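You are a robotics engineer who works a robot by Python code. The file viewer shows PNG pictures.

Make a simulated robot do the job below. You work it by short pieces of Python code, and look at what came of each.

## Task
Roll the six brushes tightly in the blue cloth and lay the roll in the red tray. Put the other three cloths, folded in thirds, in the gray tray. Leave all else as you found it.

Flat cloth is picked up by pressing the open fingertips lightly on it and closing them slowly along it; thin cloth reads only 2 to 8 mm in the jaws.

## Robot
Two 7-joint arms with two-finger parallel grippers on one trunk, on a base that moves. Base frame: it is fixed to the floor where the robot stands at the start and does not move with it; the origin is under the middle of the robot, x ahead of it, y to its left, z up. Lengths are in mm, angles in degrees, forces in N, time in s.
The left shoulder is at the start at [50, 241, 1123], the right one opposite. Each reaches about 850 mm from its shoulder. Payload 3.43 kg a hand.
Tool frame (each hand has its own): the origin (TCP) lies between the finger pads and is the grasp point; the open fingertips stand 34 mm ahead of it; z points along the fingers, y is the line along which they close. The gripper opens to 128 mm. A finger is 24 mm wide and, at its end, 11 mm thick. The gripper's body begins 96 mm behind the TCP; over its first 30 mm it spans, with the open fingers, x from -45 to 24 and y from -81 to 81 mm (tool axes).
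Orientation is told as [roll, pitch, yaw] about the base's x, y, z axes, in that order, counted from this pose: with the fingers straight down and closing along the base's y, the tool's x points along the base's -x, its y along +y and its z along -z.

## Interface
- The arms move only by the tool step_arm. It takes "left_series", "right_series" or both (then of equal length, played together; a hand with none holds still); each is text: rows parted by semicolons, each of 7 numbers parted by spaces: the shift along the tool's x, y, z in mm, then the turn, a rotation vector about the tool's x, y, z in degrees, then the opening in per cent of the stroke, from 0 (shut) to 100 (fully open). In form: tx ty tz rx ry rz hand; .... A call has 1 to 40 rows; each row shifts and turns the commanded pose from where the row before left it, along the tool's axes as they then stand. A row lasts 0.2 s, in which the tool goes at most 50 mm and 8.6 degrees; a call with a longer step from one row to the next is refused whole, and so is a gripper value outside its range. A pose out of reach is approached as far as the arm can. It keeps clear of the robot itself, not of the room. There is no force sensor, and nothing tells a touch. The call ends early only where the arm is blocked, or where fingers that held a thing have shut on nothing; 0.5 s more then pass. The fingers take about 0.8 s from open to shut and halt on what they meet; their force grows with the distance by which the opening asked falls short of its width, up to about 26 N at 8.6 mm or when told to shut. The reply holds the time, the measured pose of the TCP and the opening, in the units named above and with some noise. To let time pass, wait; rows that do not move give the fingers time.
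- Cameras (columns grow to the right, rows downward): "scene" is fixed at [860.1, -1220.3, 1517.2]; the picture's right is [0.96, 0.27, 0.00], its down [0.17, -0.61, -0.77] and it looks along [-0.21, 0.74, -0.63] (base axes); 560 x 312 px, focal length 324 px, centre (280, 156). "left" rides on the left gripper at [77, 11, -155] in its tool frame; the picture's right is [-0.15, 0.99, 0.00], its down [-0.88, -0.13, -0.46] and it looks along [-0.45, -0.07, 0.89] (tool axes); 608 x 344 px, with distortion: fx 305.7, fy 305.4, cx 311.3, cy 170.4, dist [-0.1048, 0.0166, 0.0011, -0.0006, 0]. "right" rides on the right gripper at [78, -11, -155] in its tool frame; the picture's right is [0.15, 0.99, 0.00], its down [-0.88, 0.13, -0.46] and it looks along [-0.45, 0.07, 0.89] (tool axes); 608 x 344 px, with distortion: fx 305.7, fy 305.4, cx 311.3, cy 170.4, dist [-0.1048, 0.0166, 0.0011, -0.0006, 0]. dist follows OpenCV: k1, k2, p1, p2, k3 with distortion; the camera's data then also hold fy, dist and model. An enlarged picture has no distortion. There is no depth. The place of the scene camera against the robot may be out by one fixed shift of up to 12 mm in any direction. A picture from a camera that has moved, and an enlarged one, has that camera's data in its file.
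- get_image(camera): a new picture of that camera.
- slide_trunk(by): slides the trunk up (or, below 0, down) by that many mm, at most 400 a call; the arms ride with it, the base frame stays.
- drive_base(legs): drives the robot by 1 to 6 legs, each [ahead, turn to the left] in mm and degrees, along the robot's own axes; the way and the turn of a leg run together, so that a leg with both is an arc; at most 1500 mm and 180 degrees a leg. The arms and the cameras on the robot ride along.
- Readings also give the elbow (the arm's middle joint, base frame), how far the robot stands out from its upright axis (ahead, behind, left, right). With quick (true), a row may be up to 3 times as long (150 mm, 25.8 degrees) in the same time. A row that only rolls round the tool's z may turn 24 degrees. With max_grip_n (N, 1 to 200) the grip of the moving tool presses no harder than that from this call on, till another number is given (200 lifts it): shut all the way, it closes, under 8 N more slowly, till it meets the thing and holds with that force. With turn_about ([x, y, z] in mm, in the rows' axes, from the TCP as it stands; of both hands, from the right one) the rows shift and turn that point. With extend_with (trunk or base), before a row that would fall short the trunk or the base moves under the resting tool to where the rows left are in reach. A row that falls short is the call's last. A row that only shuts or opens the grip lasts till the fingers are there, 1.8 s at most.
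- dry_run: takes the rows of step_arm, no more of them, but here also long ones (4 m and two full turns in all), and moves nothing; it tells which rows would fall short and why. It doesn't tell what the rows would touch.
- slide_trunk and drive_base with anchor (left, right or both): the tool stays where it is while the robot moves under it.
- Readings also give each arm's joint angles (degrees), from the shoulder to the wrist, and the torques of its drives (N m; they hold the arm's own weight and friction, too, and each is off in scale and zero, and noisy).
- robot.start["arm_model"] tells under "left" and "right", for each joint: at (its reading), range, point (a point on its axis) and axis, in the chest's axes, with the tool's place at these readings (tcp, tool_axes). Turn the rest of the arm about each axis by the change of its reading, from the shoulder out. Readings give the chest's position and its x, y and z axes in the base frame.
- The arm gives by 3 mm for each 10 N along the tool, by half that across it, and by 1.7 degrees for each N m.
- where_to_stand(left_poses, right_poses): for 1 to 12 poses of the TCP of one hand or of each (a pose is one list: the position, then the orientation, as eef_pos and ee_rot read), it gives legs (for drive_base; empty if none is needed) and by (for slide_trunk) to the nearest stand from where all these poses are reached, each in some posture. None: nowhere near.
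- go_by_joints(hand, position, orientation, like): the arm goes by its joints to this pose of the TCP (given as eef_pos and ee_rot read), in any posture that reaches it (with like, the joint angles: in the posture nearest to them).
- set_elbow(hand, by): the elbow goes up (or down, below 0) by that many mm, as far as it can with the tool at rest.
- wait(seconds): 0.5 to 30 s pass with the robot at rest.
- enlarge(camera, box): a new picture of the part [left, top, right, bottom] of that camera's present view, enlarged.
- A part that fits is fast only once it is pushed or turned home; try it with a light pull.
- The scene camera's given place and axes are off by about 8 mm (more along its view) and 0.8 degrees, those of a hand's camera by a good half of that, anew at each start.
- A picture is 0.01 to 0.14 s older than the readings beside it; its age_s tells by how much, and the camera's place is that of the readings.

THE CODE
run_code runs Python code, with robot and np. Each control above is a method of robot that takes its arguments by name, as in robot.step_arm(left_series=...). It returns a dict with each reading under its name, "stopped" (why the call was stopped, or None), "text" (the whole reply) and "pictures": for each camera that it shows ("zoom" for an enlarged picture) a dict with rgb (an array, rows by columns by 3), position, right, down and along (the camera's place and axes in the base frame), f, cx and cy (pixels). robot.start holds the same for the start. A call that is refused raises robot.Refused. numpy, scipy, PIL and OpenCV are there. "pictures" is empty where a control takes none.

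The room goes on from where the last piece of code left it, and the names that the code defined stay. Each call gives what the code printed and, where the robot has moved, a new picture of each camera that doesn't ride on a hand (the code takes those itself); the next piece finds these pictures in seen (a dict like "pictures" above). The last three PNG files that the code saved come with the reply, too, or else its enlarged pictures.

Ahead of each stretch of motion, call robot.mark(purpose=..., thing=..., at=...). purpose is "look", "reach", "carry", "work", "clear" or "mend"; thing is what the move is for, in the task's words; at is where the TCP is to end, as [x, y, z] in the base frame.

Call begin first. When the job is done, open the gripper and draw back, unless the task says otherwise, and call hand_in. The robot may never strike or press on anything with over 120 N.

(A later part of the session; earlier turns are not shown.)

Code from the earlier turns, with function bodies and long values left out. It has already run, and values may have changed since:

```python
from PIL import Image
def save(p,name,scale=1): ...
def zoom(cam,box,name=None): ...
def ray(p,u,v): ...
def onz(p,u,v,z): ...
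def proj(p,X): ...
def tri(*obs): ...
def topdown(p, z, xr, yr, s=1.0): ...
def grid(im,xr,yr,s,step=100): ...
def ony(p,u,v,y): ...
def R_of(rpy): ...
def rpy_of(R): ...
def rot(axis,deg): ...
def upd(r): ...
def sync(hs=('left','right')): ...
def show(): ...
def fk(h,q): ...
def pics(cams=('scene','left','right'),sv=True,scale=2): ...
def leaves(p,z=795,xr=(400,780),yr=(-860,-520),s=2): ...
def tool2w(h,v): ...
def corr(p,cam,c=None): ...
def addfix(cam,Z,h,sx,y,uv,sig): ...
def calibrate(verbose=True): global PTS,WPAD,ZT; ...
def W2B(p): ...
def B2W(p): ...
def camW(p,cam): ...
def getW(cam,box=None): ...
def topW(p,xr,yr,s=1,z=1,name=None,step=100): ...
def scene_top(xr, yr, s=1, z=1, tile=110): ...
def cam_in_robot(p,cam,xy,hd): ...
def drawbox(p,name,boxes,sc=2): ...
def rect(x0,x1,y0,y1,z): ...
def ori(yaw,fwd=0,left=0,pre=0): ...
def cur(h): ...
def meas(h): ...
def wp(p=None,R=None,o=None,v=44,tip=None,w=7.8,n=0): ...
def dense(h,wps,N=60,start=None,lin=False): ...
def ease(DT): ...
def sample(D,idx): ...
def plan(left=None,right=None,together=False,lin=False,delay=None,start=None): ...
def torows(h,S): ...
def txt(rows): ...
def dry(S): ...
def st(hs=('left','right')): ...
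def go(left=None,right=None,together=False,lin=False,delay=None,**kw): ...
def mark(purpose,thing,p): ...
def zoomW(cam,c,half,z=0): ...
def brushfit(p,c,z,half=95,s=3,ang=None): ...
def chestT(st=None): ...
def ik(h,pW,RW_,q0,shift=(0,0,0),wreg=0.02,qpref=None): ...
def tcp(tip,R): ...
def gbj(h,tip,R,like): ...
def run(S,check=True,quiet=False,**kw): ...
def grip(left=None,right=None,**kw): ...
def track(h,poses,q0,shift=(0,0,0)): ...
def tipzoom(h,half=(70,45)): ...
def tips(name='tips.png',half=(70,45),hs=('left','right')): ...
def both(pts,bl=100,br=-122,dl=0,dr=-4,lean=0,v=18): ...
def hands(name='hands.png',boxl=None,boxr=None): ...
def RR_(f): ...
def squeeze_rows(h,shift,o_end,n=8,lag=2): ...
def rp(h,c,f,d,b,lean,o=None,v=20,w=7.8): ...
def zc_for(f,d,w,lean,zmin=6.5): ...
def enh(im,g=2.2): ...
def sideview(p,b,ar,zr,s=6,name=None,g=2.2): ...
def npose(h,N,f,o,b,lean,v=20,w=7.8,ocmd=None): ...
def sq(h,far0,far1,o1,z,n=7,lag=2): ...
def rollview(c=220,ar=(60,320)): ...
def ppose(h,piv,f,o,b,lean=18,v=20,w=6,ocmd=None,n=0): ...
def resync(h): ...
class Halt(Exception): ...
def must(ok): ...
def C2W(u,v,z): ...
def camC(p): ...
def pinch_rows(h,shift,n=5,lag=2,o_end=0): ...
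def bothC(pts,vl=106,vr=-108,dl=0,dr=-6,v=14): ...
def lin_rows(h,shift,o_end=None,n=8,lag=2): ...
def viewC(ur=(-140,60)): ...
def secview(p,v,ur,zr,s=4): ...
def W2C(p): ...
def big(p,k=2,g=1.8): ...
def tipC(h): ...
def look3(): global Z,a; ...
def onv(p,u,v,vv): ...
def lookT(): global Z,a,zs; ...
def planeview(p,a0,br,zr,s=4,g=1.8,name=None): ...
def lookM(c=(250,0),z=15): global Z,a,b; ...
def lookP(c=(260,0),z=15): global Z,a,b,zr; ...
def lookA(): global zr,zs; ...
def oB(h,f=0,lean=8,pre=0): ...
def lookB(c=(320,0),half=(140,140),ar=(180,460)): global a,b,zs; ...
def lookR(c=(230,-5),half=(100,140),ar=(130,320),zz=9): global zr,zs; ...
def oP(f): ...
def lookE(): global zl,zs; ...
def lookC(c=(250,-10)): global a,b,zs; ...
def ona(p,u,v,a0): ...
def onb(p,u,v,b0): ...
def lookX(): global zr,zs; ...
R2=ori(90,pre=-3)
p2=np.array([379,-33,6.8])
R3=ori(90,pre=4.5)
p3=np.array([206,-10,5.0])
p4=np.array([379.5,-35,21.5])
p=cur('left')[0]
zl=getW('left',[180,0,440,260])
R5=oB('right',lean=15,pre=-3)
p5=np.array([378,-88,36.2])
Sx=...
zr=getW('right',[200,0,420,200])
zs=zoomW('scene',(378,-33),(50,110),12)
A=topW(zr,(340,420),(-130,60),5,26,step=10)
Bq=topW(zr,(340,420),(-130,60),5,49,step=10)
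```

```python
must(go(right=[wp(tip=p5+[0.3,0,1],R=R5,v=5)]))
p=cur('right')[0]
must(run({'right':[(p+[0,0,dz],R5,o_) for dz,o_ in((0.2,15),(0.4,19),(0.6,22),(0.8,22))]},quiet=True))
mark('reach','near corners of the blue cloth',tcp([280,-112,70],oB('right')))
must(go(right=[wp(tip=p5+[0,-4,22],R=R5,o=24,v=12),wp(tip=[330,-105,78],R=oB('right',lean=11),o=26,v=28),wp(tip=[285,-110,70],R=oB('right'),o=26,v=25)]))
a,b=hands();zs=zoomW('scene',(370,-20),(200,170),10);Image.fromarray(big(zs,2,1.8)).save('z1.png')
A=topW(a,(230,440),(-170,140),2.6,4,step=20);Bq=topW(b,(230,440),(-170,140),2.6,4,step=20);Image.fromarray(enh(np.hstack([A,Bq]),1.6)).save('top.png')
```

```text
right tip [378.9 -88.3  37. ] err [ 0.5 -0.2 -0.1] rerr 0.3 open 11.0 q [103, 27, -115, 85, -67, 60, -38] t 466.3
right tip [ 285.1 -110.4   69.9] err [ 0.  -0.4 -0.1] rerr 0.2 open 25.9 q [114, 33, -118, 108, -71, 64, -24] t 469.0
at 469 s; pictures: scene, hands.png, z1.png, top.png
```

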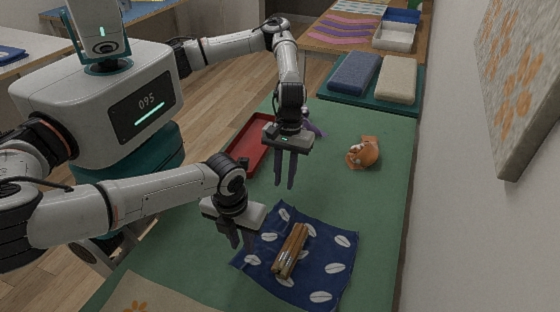

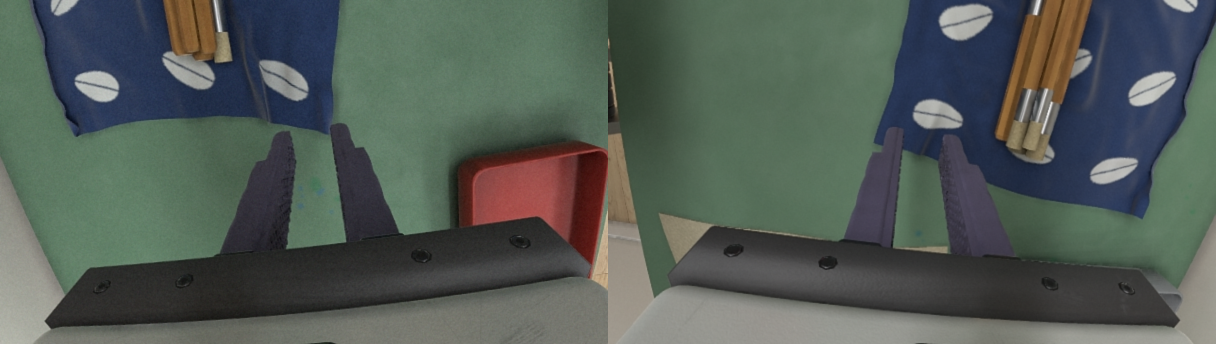

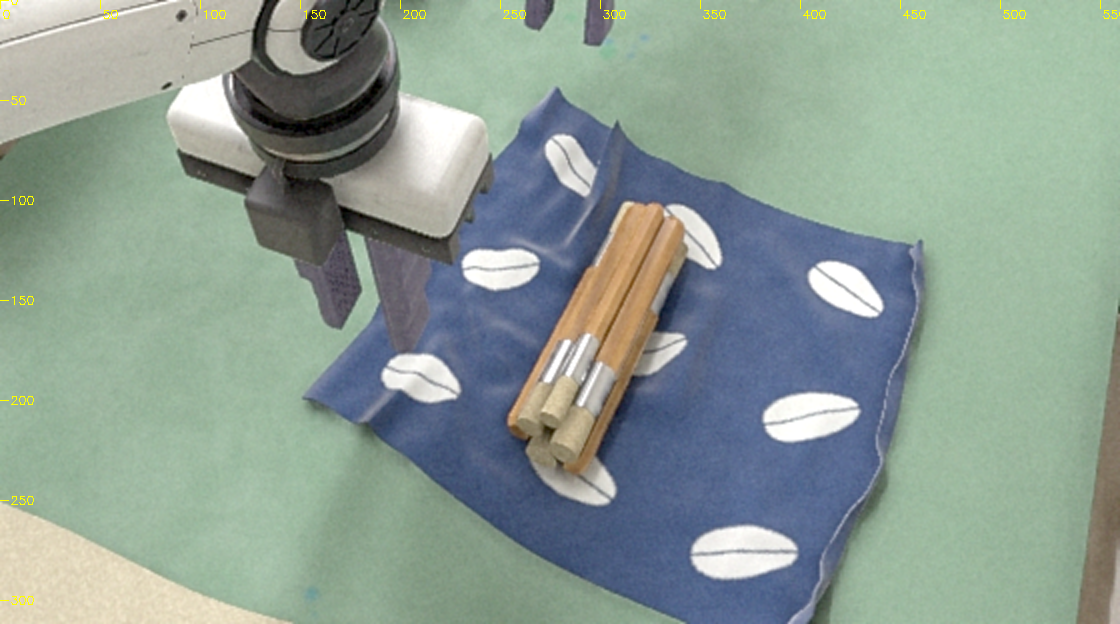

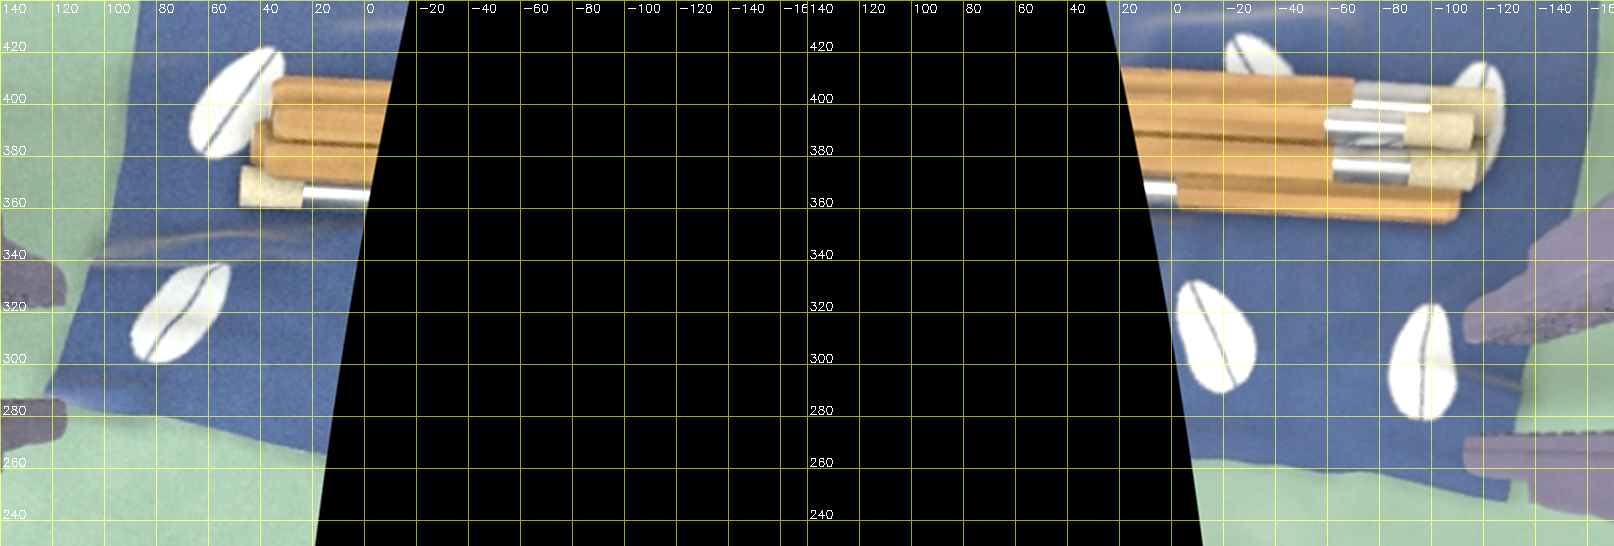

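```python
RL=oB('left',pre=-9);RR=oB('right',pre=-9)
pl=np.array([284+8,107,3.0]);pr=np.array([250+8,-115,3.0])
mark('reach','near corners of the blue cloth',tcp(pl,RL))
must(run(plan(left=[wp(tip=pl+[0,2,22],R=RL,o=20,v=25),wp(tip=pl,R=RL,v=8)],right=[wp(tip=pr+[0,-2,22],R=RR,o=20,v=25),wp(tip=pr,R=RR,v=8)],together=True)))
must(run({'left':pinch_rows('left',[6,-1,0]),'right':pinch_rows('right',[6,-1,0])},check=False))
Z=tips()
```

```text
left tip [292.6 107.2   4.9] err [0.5 0.2 1.9] rerr 0.2 open 19.5 q [96, 37, -108, 104, -84, 68, -34] t 470.8
right tip [ 258.3 -114.5    6. ] err [0.2 0.4 3. ] rerr 0.3 open 20.0 q [110, 33, -125, 115, -82, 54, -7] t 470.8
left tip [297.7 106.1   5. ] err [-0.3  0.3  1.9] rerr 0.3 open 2.9 q [96, 36, -108, 103, -84, 68, -35] t 473.0
right tip [ 263.8 -114.9    6. ] err [-0.1  1.   3. ] rerr 0.4 open 2.6 q [110, 33, -125, 113, -81, 54, -8] t 473.0
at 473 s; pictures: scene, tips.png
```

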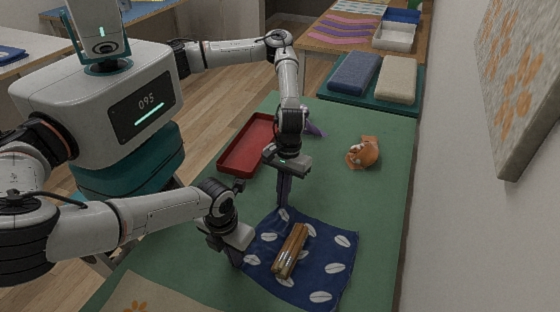

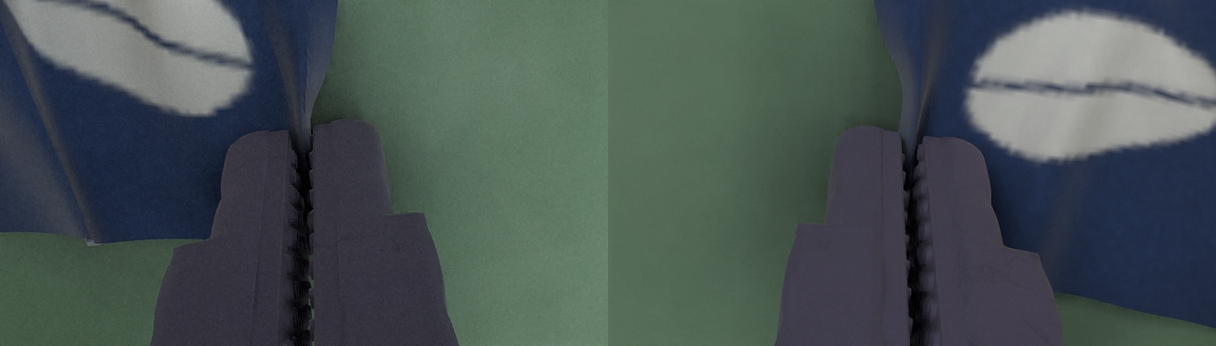

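```python
mark('work','smooth the blue cloth',tcp([197,84,8],oB('left')))
must(go(left=[wp(tip=[285,98,8],R=oB('left',pre=-7),v=8),wp(tip=[252,88,8],R=oB('left',pre=-3),v=11),wp(tip=[197,84,8],R=oB('left'),v=12)],
        right=[wp(tip=[259,-124,8],R=oB('right',pre=-7),v=8),wp(tip=[243,-135,8],R=oB('right',pre=-3),v=11),wp(tip=[197,-140,8],R=oB('right'),v=12)],together=True))
a,b=hands();zs=zoomW('scene',(310,-25),(170,170),10);Image.fromarray(big(zs,2,1.8)).save('z1.png')
A=topW(zs,(170,480),(-180,120),2.4,4,step=20);Bq=topW(zs,(170,480),(-180,120),2.4,22,step=20);Image.fromarray(enh(np.hstack([A,Bq]),1.6)).save('top.png')
```

```text
left tip [197.5  84.2   7.7] err [ 0.4  0.2 -0.3] rerr 0.2 open 2.7 q [98, 38, -110, 126, -93, 66, -3] t 475.5
right tip [ 196.9 -139.6    8.3] err [-0.2  0.3  0.3] rerr 0.4 open 2.6 q [110, 42, -125, 128, -89, 57, -9] t 475.5
at 476 s; pictures: scene, hands.png, z1.png, top.png
```

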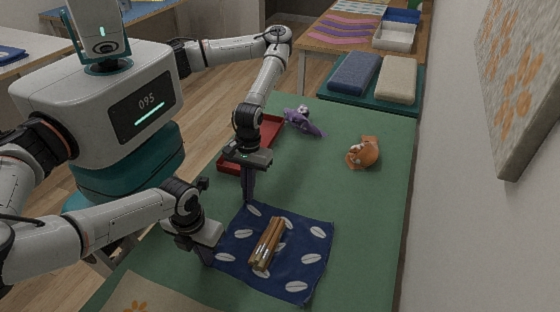

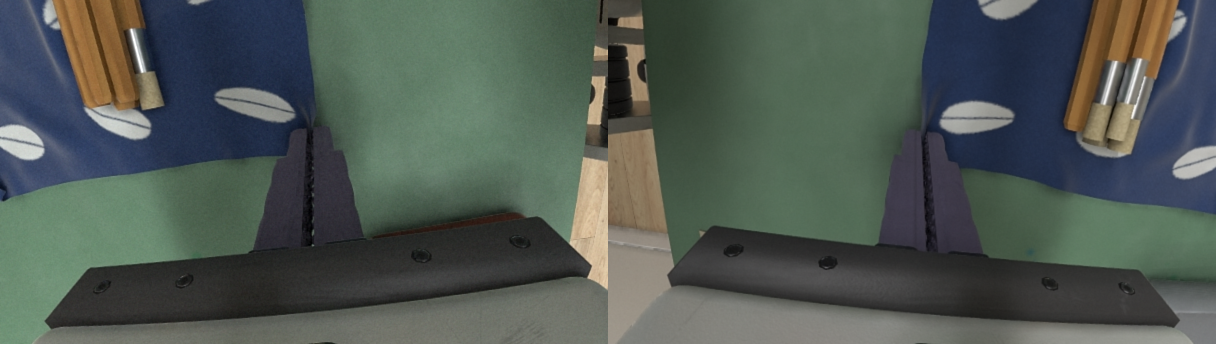

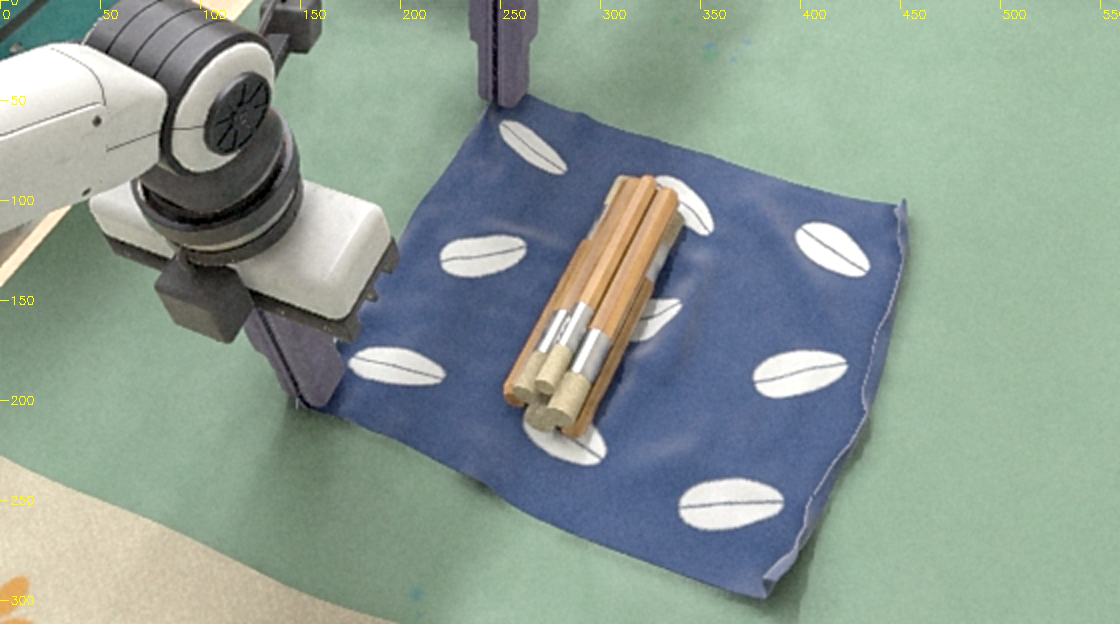

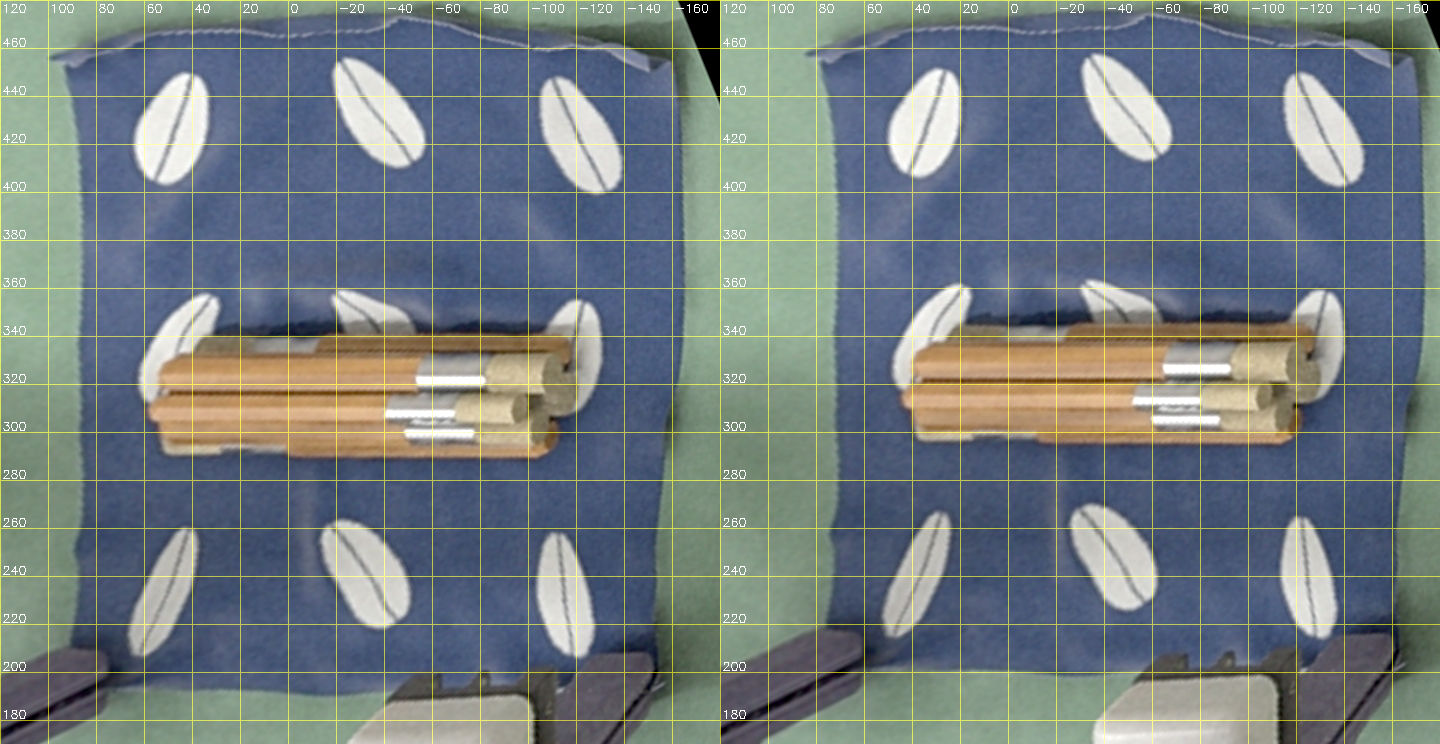

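```python
def two(path,bl,br,lean=8,pre=0,**k):
    L=[];Rr=[]
    for q in path:
        a_,z_,f_=q[:3];kw=dict(q[3]) if len(q)>3 else {};db=kw.pop('db',0)
        L.append(wp(tip=[a_,bl-db,z_],R=oB('left',f=f_,lean=lean,pre=pre),**kw));Rr.append(wp(tip=[a_,br+db,z_],R=oB('right',f=f_,lean=lean,pre=pre),**kw))
    return plan(left=L,right=Rr,together=True,**k)
path=[(220,30,0,dict(v=14)),(250,64,0,dict(v=17)),(296,82,-6,dict(v=17)),(330,72,-14,dict(v=15)),(349,48,-20,dict(v=12)),(354,22,-22,dict(v=9))]
mark('work','roll the brushes in the blue cloth',tcp([354,76,22],oB('left',f=-22)))
must(run(two(path,76,-149)))
a,b=hands();zs=zoomW('scene',(330,-35),(110,160),15);Image.fromarray(big(zs,2,1.8)).save('z1.png')
zl=getW('left',[200,0,520,200]);zr=getW('right',[90,0,410,200]);Image.fromarray(np.hstack([big(zl,1,1.8),big(zr,1,1.8)])).save('hands.png')
Image.fromarray(enh(topW(zs,(260,400),(-180,120),3.6,15,step=10),1.5)).save('top.png')
```

```text
left tip [353.7  76.2  21.6] err [-0.3  0.1 -0.3] rerr 0.3 open 2.7 q [89, 14, -101, 54, -64, 92, -50] t 479.6
right tip [ 353.6 -148.8   22.1] err [-0.3  0.2  0.1] rerr 0.2 open 2.6 q [95, 20, -114, 57, -54, 88, -57] t 479.6
at 480 s; pictures: scene, z1.png, hands.png, top.png
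```

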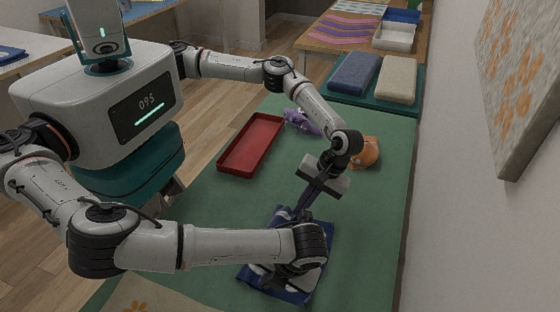

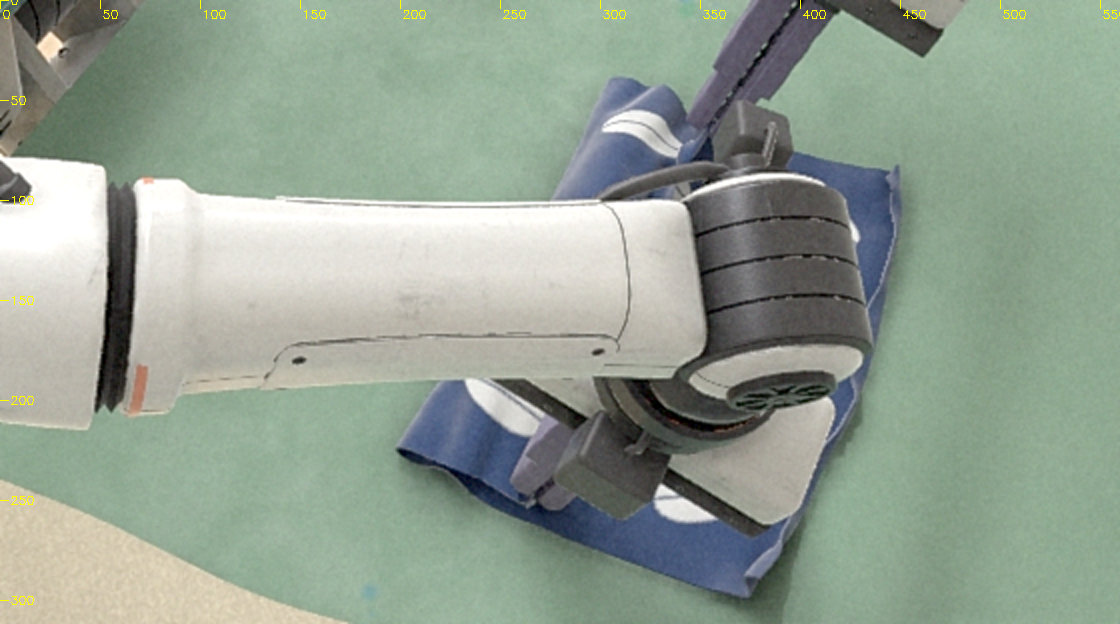

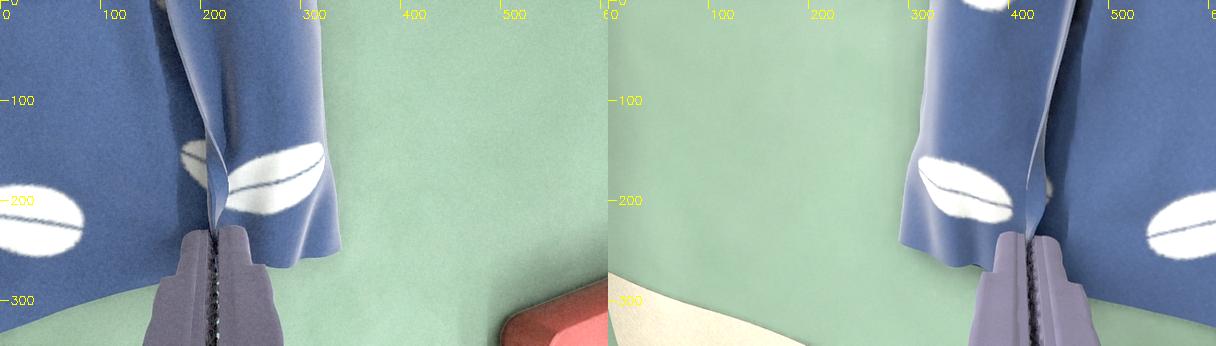

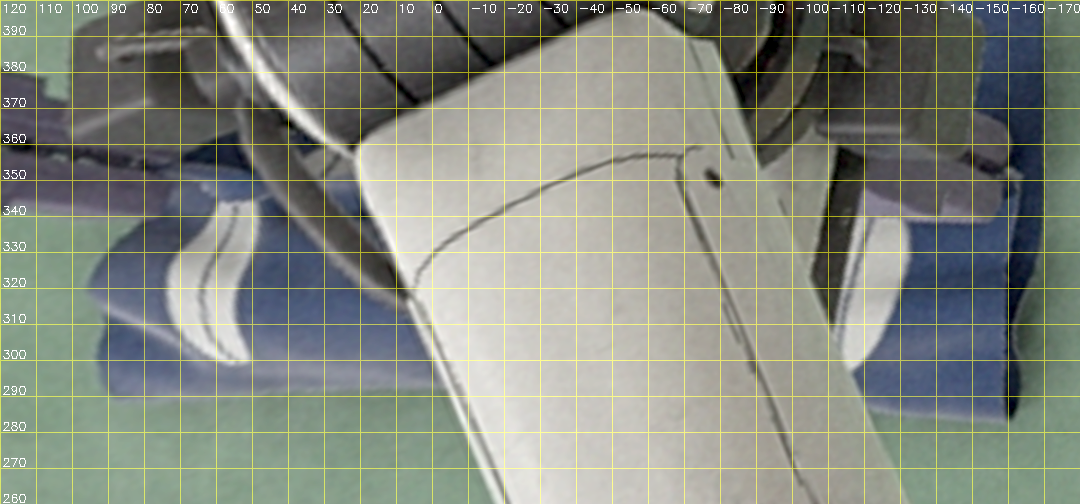

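```python
must(run(two([(359,11.5,-20,dict(v=5))],76,-149),quiet=True))
mark('reach','far corners of the blue cloth',tcp([447,76,70],oB('left')))
path=[(360,11.5,-20,dict(o=14,v=1,n=3)),(368,32,-18,dict(o=18,v=12)),(405,70,-8,dict(o=20,v=28)),(442,66,0,dict(o=20,v=22))]
must(run(two(path,76,-149)))
a,b=hands();zs=zoomW('scene',(370,-35),(130,160),15);Image.fromarray(big(zs,2,1.8)).save('z1.png')
A=topW(a,(270,490),(-180,120),2.6,6,step=20);Bq=topW(b,(270,490),(-180,120),2.6,6,step=20);Image.fromarray(enh(np.hstack([A,Bq]),1.6)).save('top.png')
```

```text
left tip [442.1  76.1  66.2] err [0.1 0.1 0.2] rerr 0.1 open 19.7 q [97, 16, -103, 60, -73, 79, -48] t 483.4
right tip [ 442.5 -148.2   66.8] err [0.4 0.8 0.8] rerr 0.2 open 19.5 q [103, 22, -114, 64, -64, 74, -55] t 483.4
at 483 s; pictures: scene, hands.png, z1.png, top.png
```

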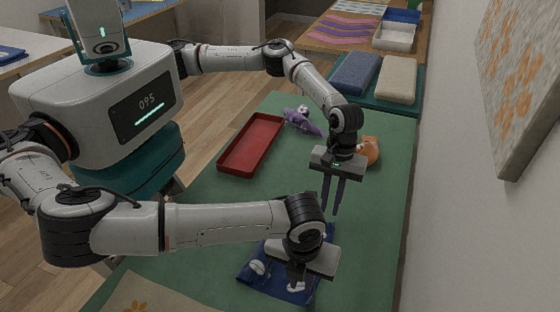

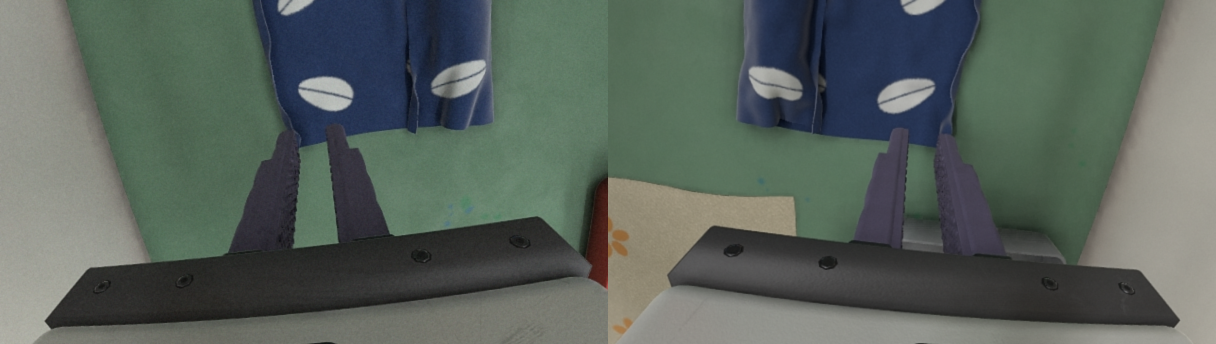

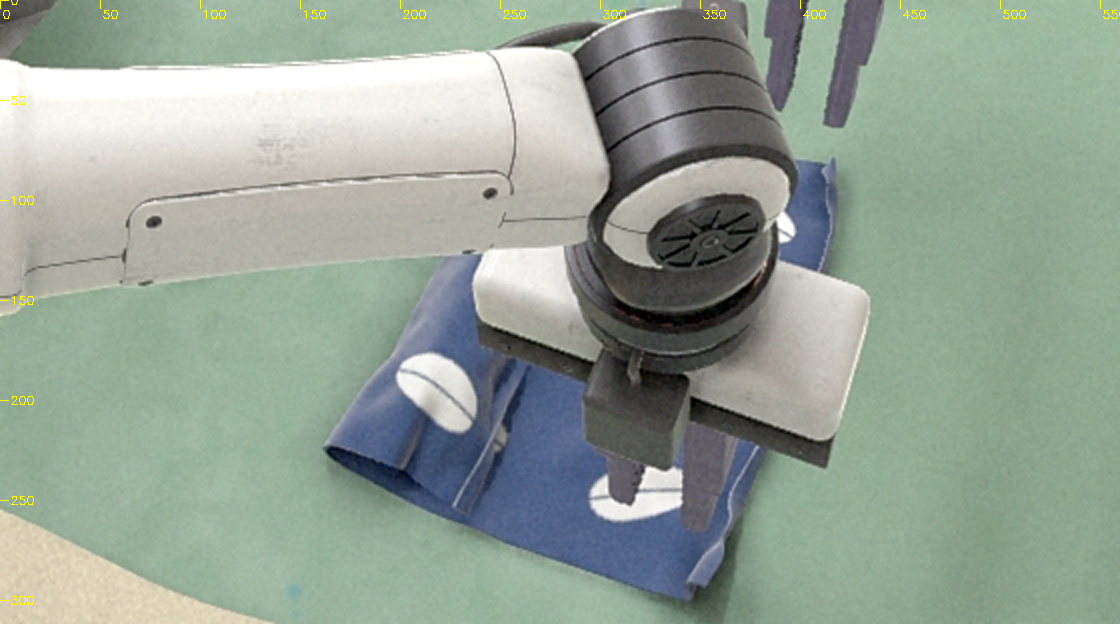

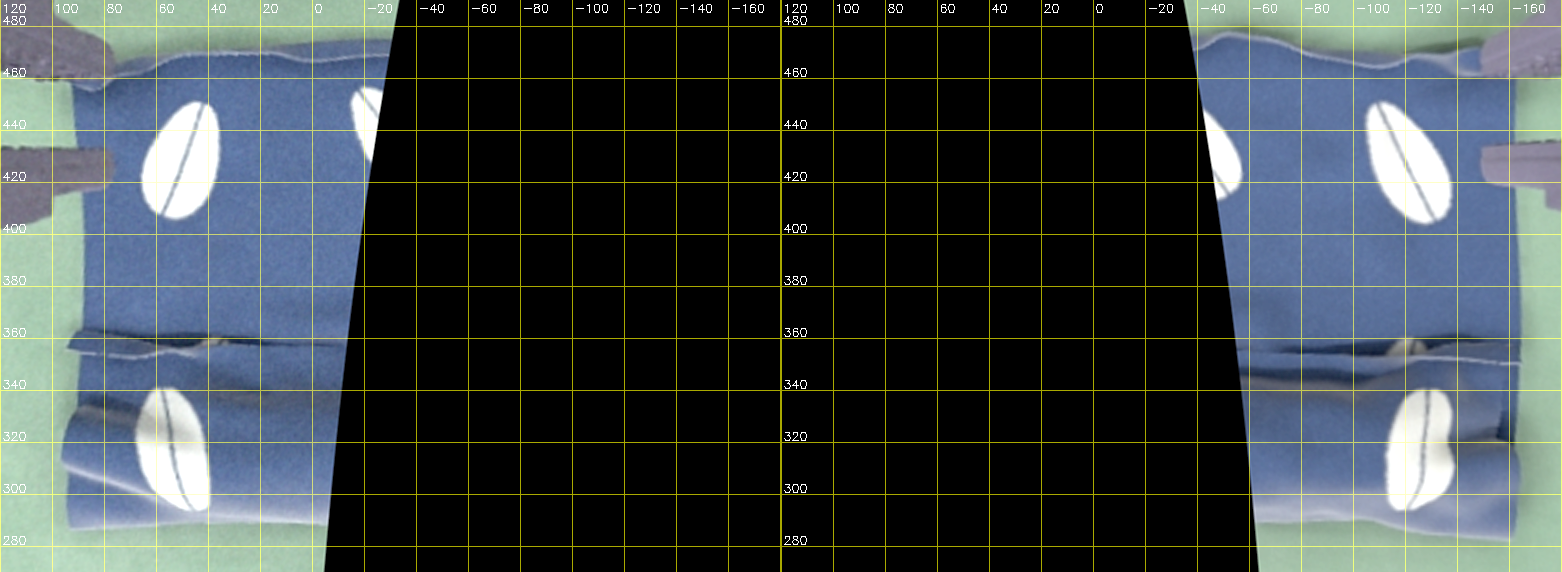

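```python
RL=oB('left');RR=oB('right')
pl=np.array([456,77,3.0]);pr=np.array([458,-149,3.6])
mark('reach','far corners of the blue cloth',tcp(pl,RL))
must(run(plan(left=[wp(tip=pl+[0,0,22],R=RL,o=22,v=22),wp(tip=pl,R=RL,v=8)],right=[wp(tip=pr+[0,0,22],R=RR,o=22,v=22),wp(tip=pr,R=RR,v=8)],together=True)))
Z0=tips('z1.png')
must(run({'left':pinch_rows('left',[-7,0,0]),'right':pinch_rows('right',[-7,0,0])},check=False))
Z=tips()
```

```text
left tip [456.   77.5   5.2] err [0.1 0.5 2.2] rerr 0.1 open 19.8 q [90, 13, -104, 52, -75, 74, -53] t 485.0
right tip [ 458.3 -148.6    6.1] err [0.2 0.5 2.5] rerr 0.2 open 19.5 q [95, 19, -115, 56, -65, 70, -59] t 485.0
left tip [449.9  76.6   5.3] err [ 0.6 -0.3  2.3] rerr 0.4 open 2.1 q [91, 15, -104, 56, -76, 73, -51] t 487.5
right tip [ 451.6 -148.1    6.2] err [0.3 0.9 2.6] rerr 0.4 open 2.9 q [96, 20, -115, 59, -66, 69, -57] t 487.5
at 488 s; pictures: scene, z1.png, tips.png
```

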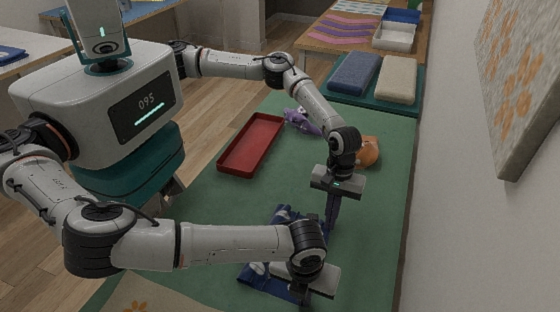

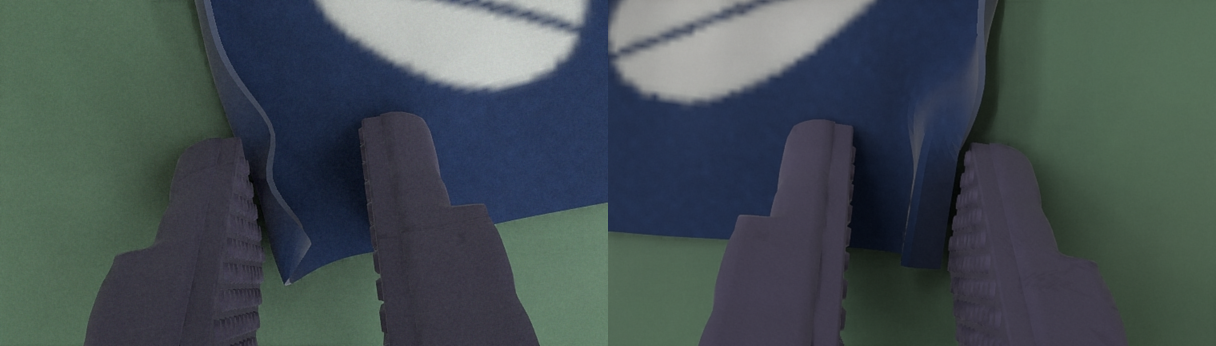

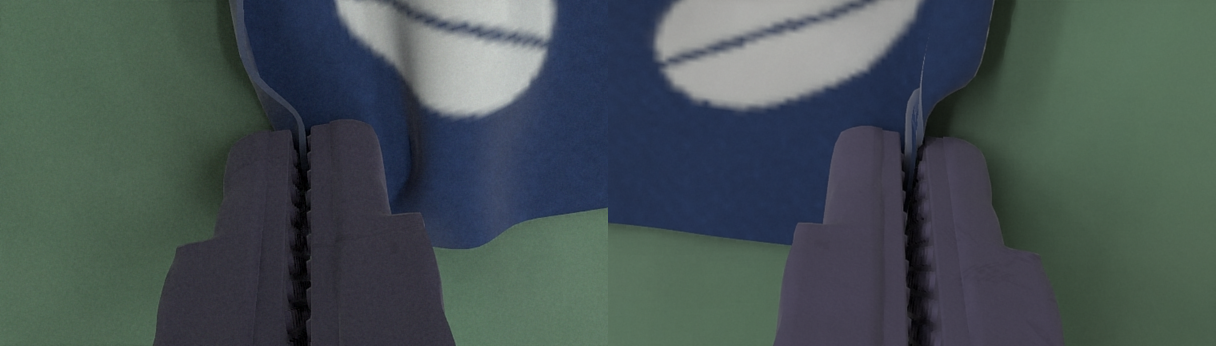

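```python
path=[(446,32,0,dict(v=14)),(415,86,2,dict(v=20)),(352,114,8,dict(v=22)),(298,101,16,dict(v=20)),(271,66,24,dict(v=16)),(265,34,28,dict(v=12))]
mark('work','roll the brushes in the blue cloth',tcp([265,76,34],oB('left',f=28)))
must(run(two(path,76,-149)))
def lookW(c=(310,-35)):
    global a,b,zs,zl,zr
    zs=zoomW('scene',c,(100,160),15);Image.fromarray(big(zs,2,1.8)).save('z1.png')
    zl=getW('left',[120,0,440,200]);zr=getW('right',[170,0,490,200]);Image.fromarray(np.hstack([big(zl,1,1.8),big(zr,1,1.8)])).save('hands.png')
    Image.fromarray(enh(topW(zs,(c[0]-80,c[0]+70),(c[1]-145,c[1]+155),3.6,15,step=10),1.5)).save('top.png')
lookW()
```

```text
left tip [264.7  76.3  34.1] err [-0.3  0.2  0.1] rerr 0.1 open 1.9 q [102, 34, -116, 136, -127, 69, 20] t 491.8
right tip [ 264.7 -149.1   34.5] err [-0.3 -0.3  0.5] rerr 0.3 open 2.9 q [111, 46, -127, 140, -130, 61, 14] t 491.8
at 492 s; pictures: scene, z1.png, hands.png, top.png
```

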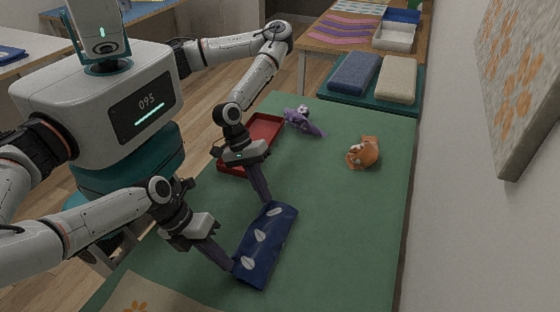

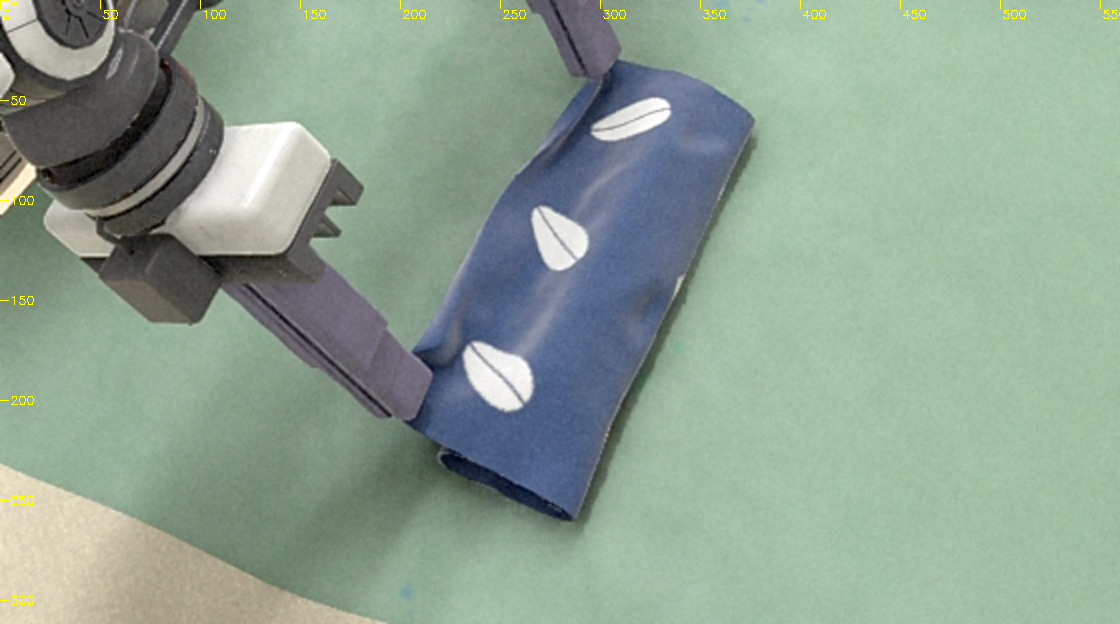

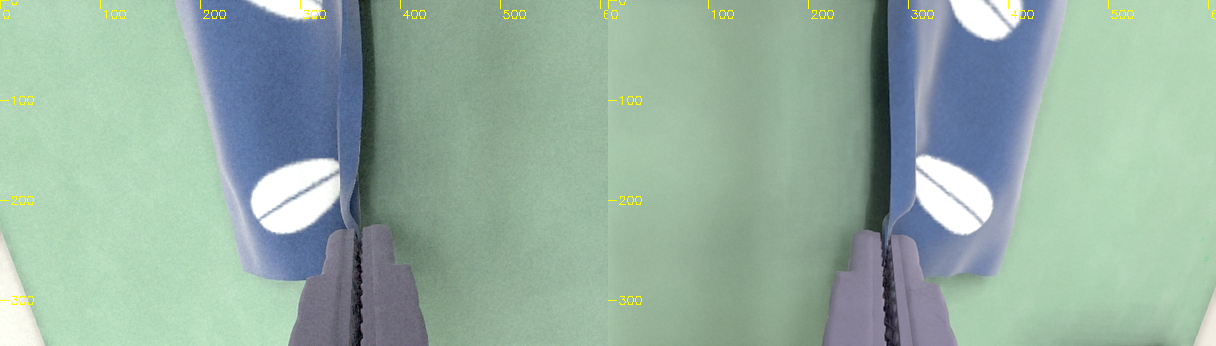

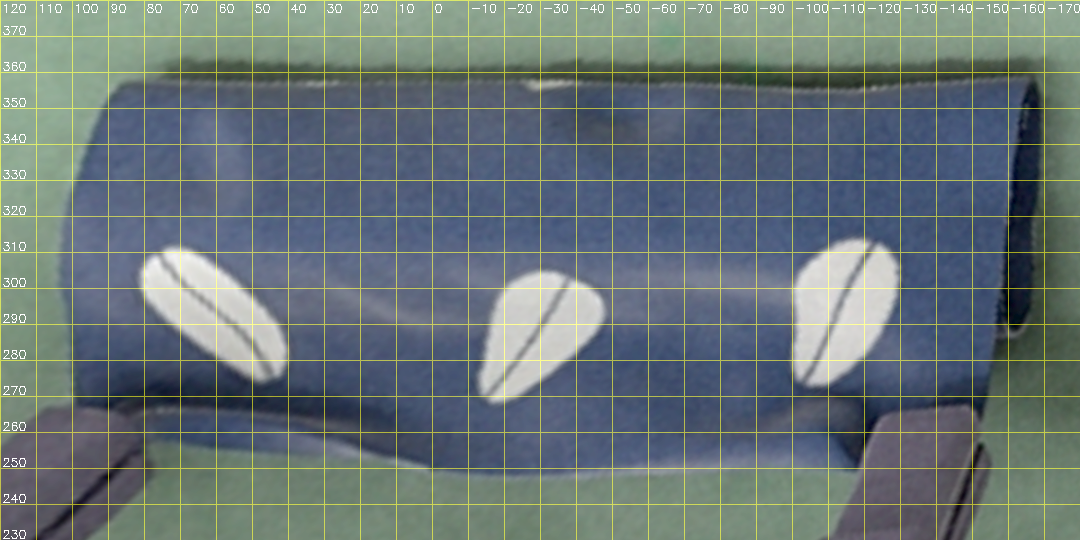

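```python
mark('work','roll the brushes in the blue cloth',tcp([253,76,18],oB('left',f=20)))
must(run(two([(257,27,24,dict(v=6)),(253,17,20,dict(v=6))],76,-149)))
lookW()
```

```text
left tip [253.   76.   17.2] err [0.  0.1 0.2] rerr 0.3 open 1.9 q [102, 35, -115, 132, -118, 65, 13] t 493.0
right tip [ 253.6 -148.4   17.6] err [0.7 0.7 0.7] rerr 0.2 open 2.9 q [108, 46, -124, 135, -118, 59, 6] t 493.0
at 493 s; pictures: scene, z1.png, hands.png, top.png
```

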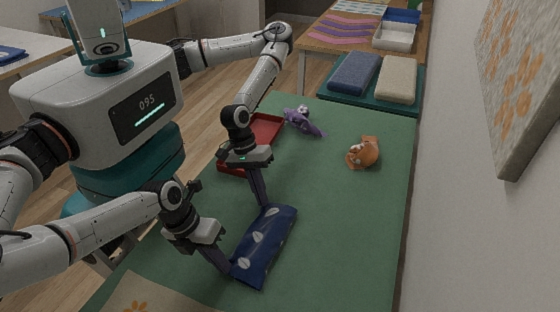

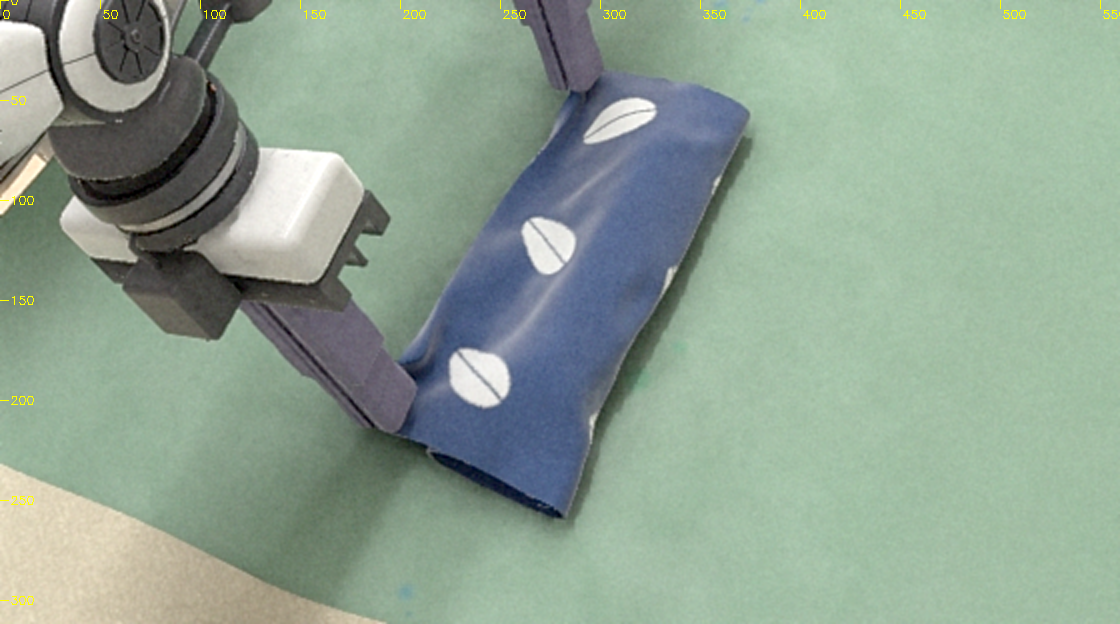

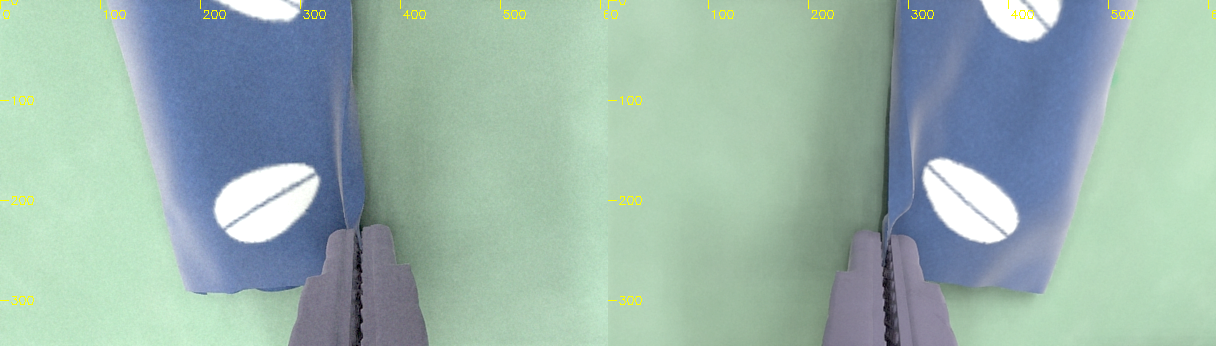

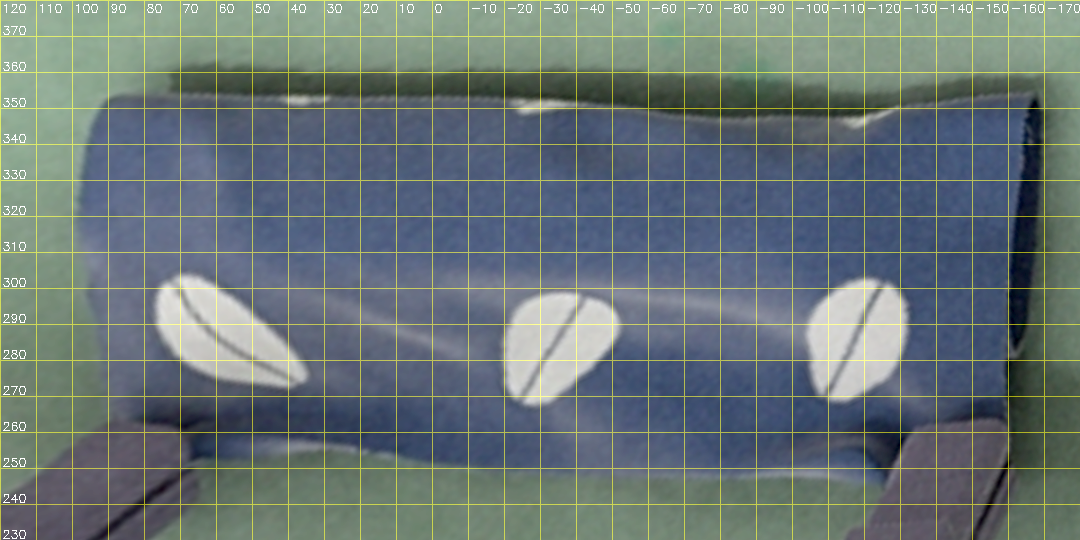

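```python
must(run(two([(256,9.5,16,dict(v=5))],76,-149),quiet=True))
mark('clear','blue cloth',tcp([250,76,45],oB('left',f=12)))
must(run(two([(255,9.5,16,dict(o=14,v=1,n=3)),(250,28,14,dict(o=18,v=12)),(252,55,8,dict(o=24,v=20))],76,-149),quiet=True))
r=upd(robot.drive_base(legs=[[-60,0]],anchor='both'));print(r['stopped']);sync();st()
Rv=ori(-135,left=50)
Sx=plan(left=[wp(tip=[290,20,85],R=ori(90,left=-3),o=70,v=30),wp(tip=[318,-38,70],R=ori(90),o=88,v=25)],
        right=[wp(tip=[255,-215,75],R=ori(-120,left=25),o=60,v=32),wp(tip=[270,-255,60],R=ori(-180,left=50),o=90,v=30)])
print(dry(Sx))
lookW()
```

```text
None
left tip [252.4  76.2  54.6] err [0. 0. 0.] rerr 0.0 open 24.0 q [104, 33, -109, 109, -88, 66, -15] t 503.1
right tip [ 252.8 -149.    55.1] err [0. 0. 0.] rerr 0.0 open 23.7 q [111, 42, -117, 112, -85, 62, -23] t 503.1
every row is in reach
at 503 s; pictures: scene, z1.png, hands.png, top.png
```

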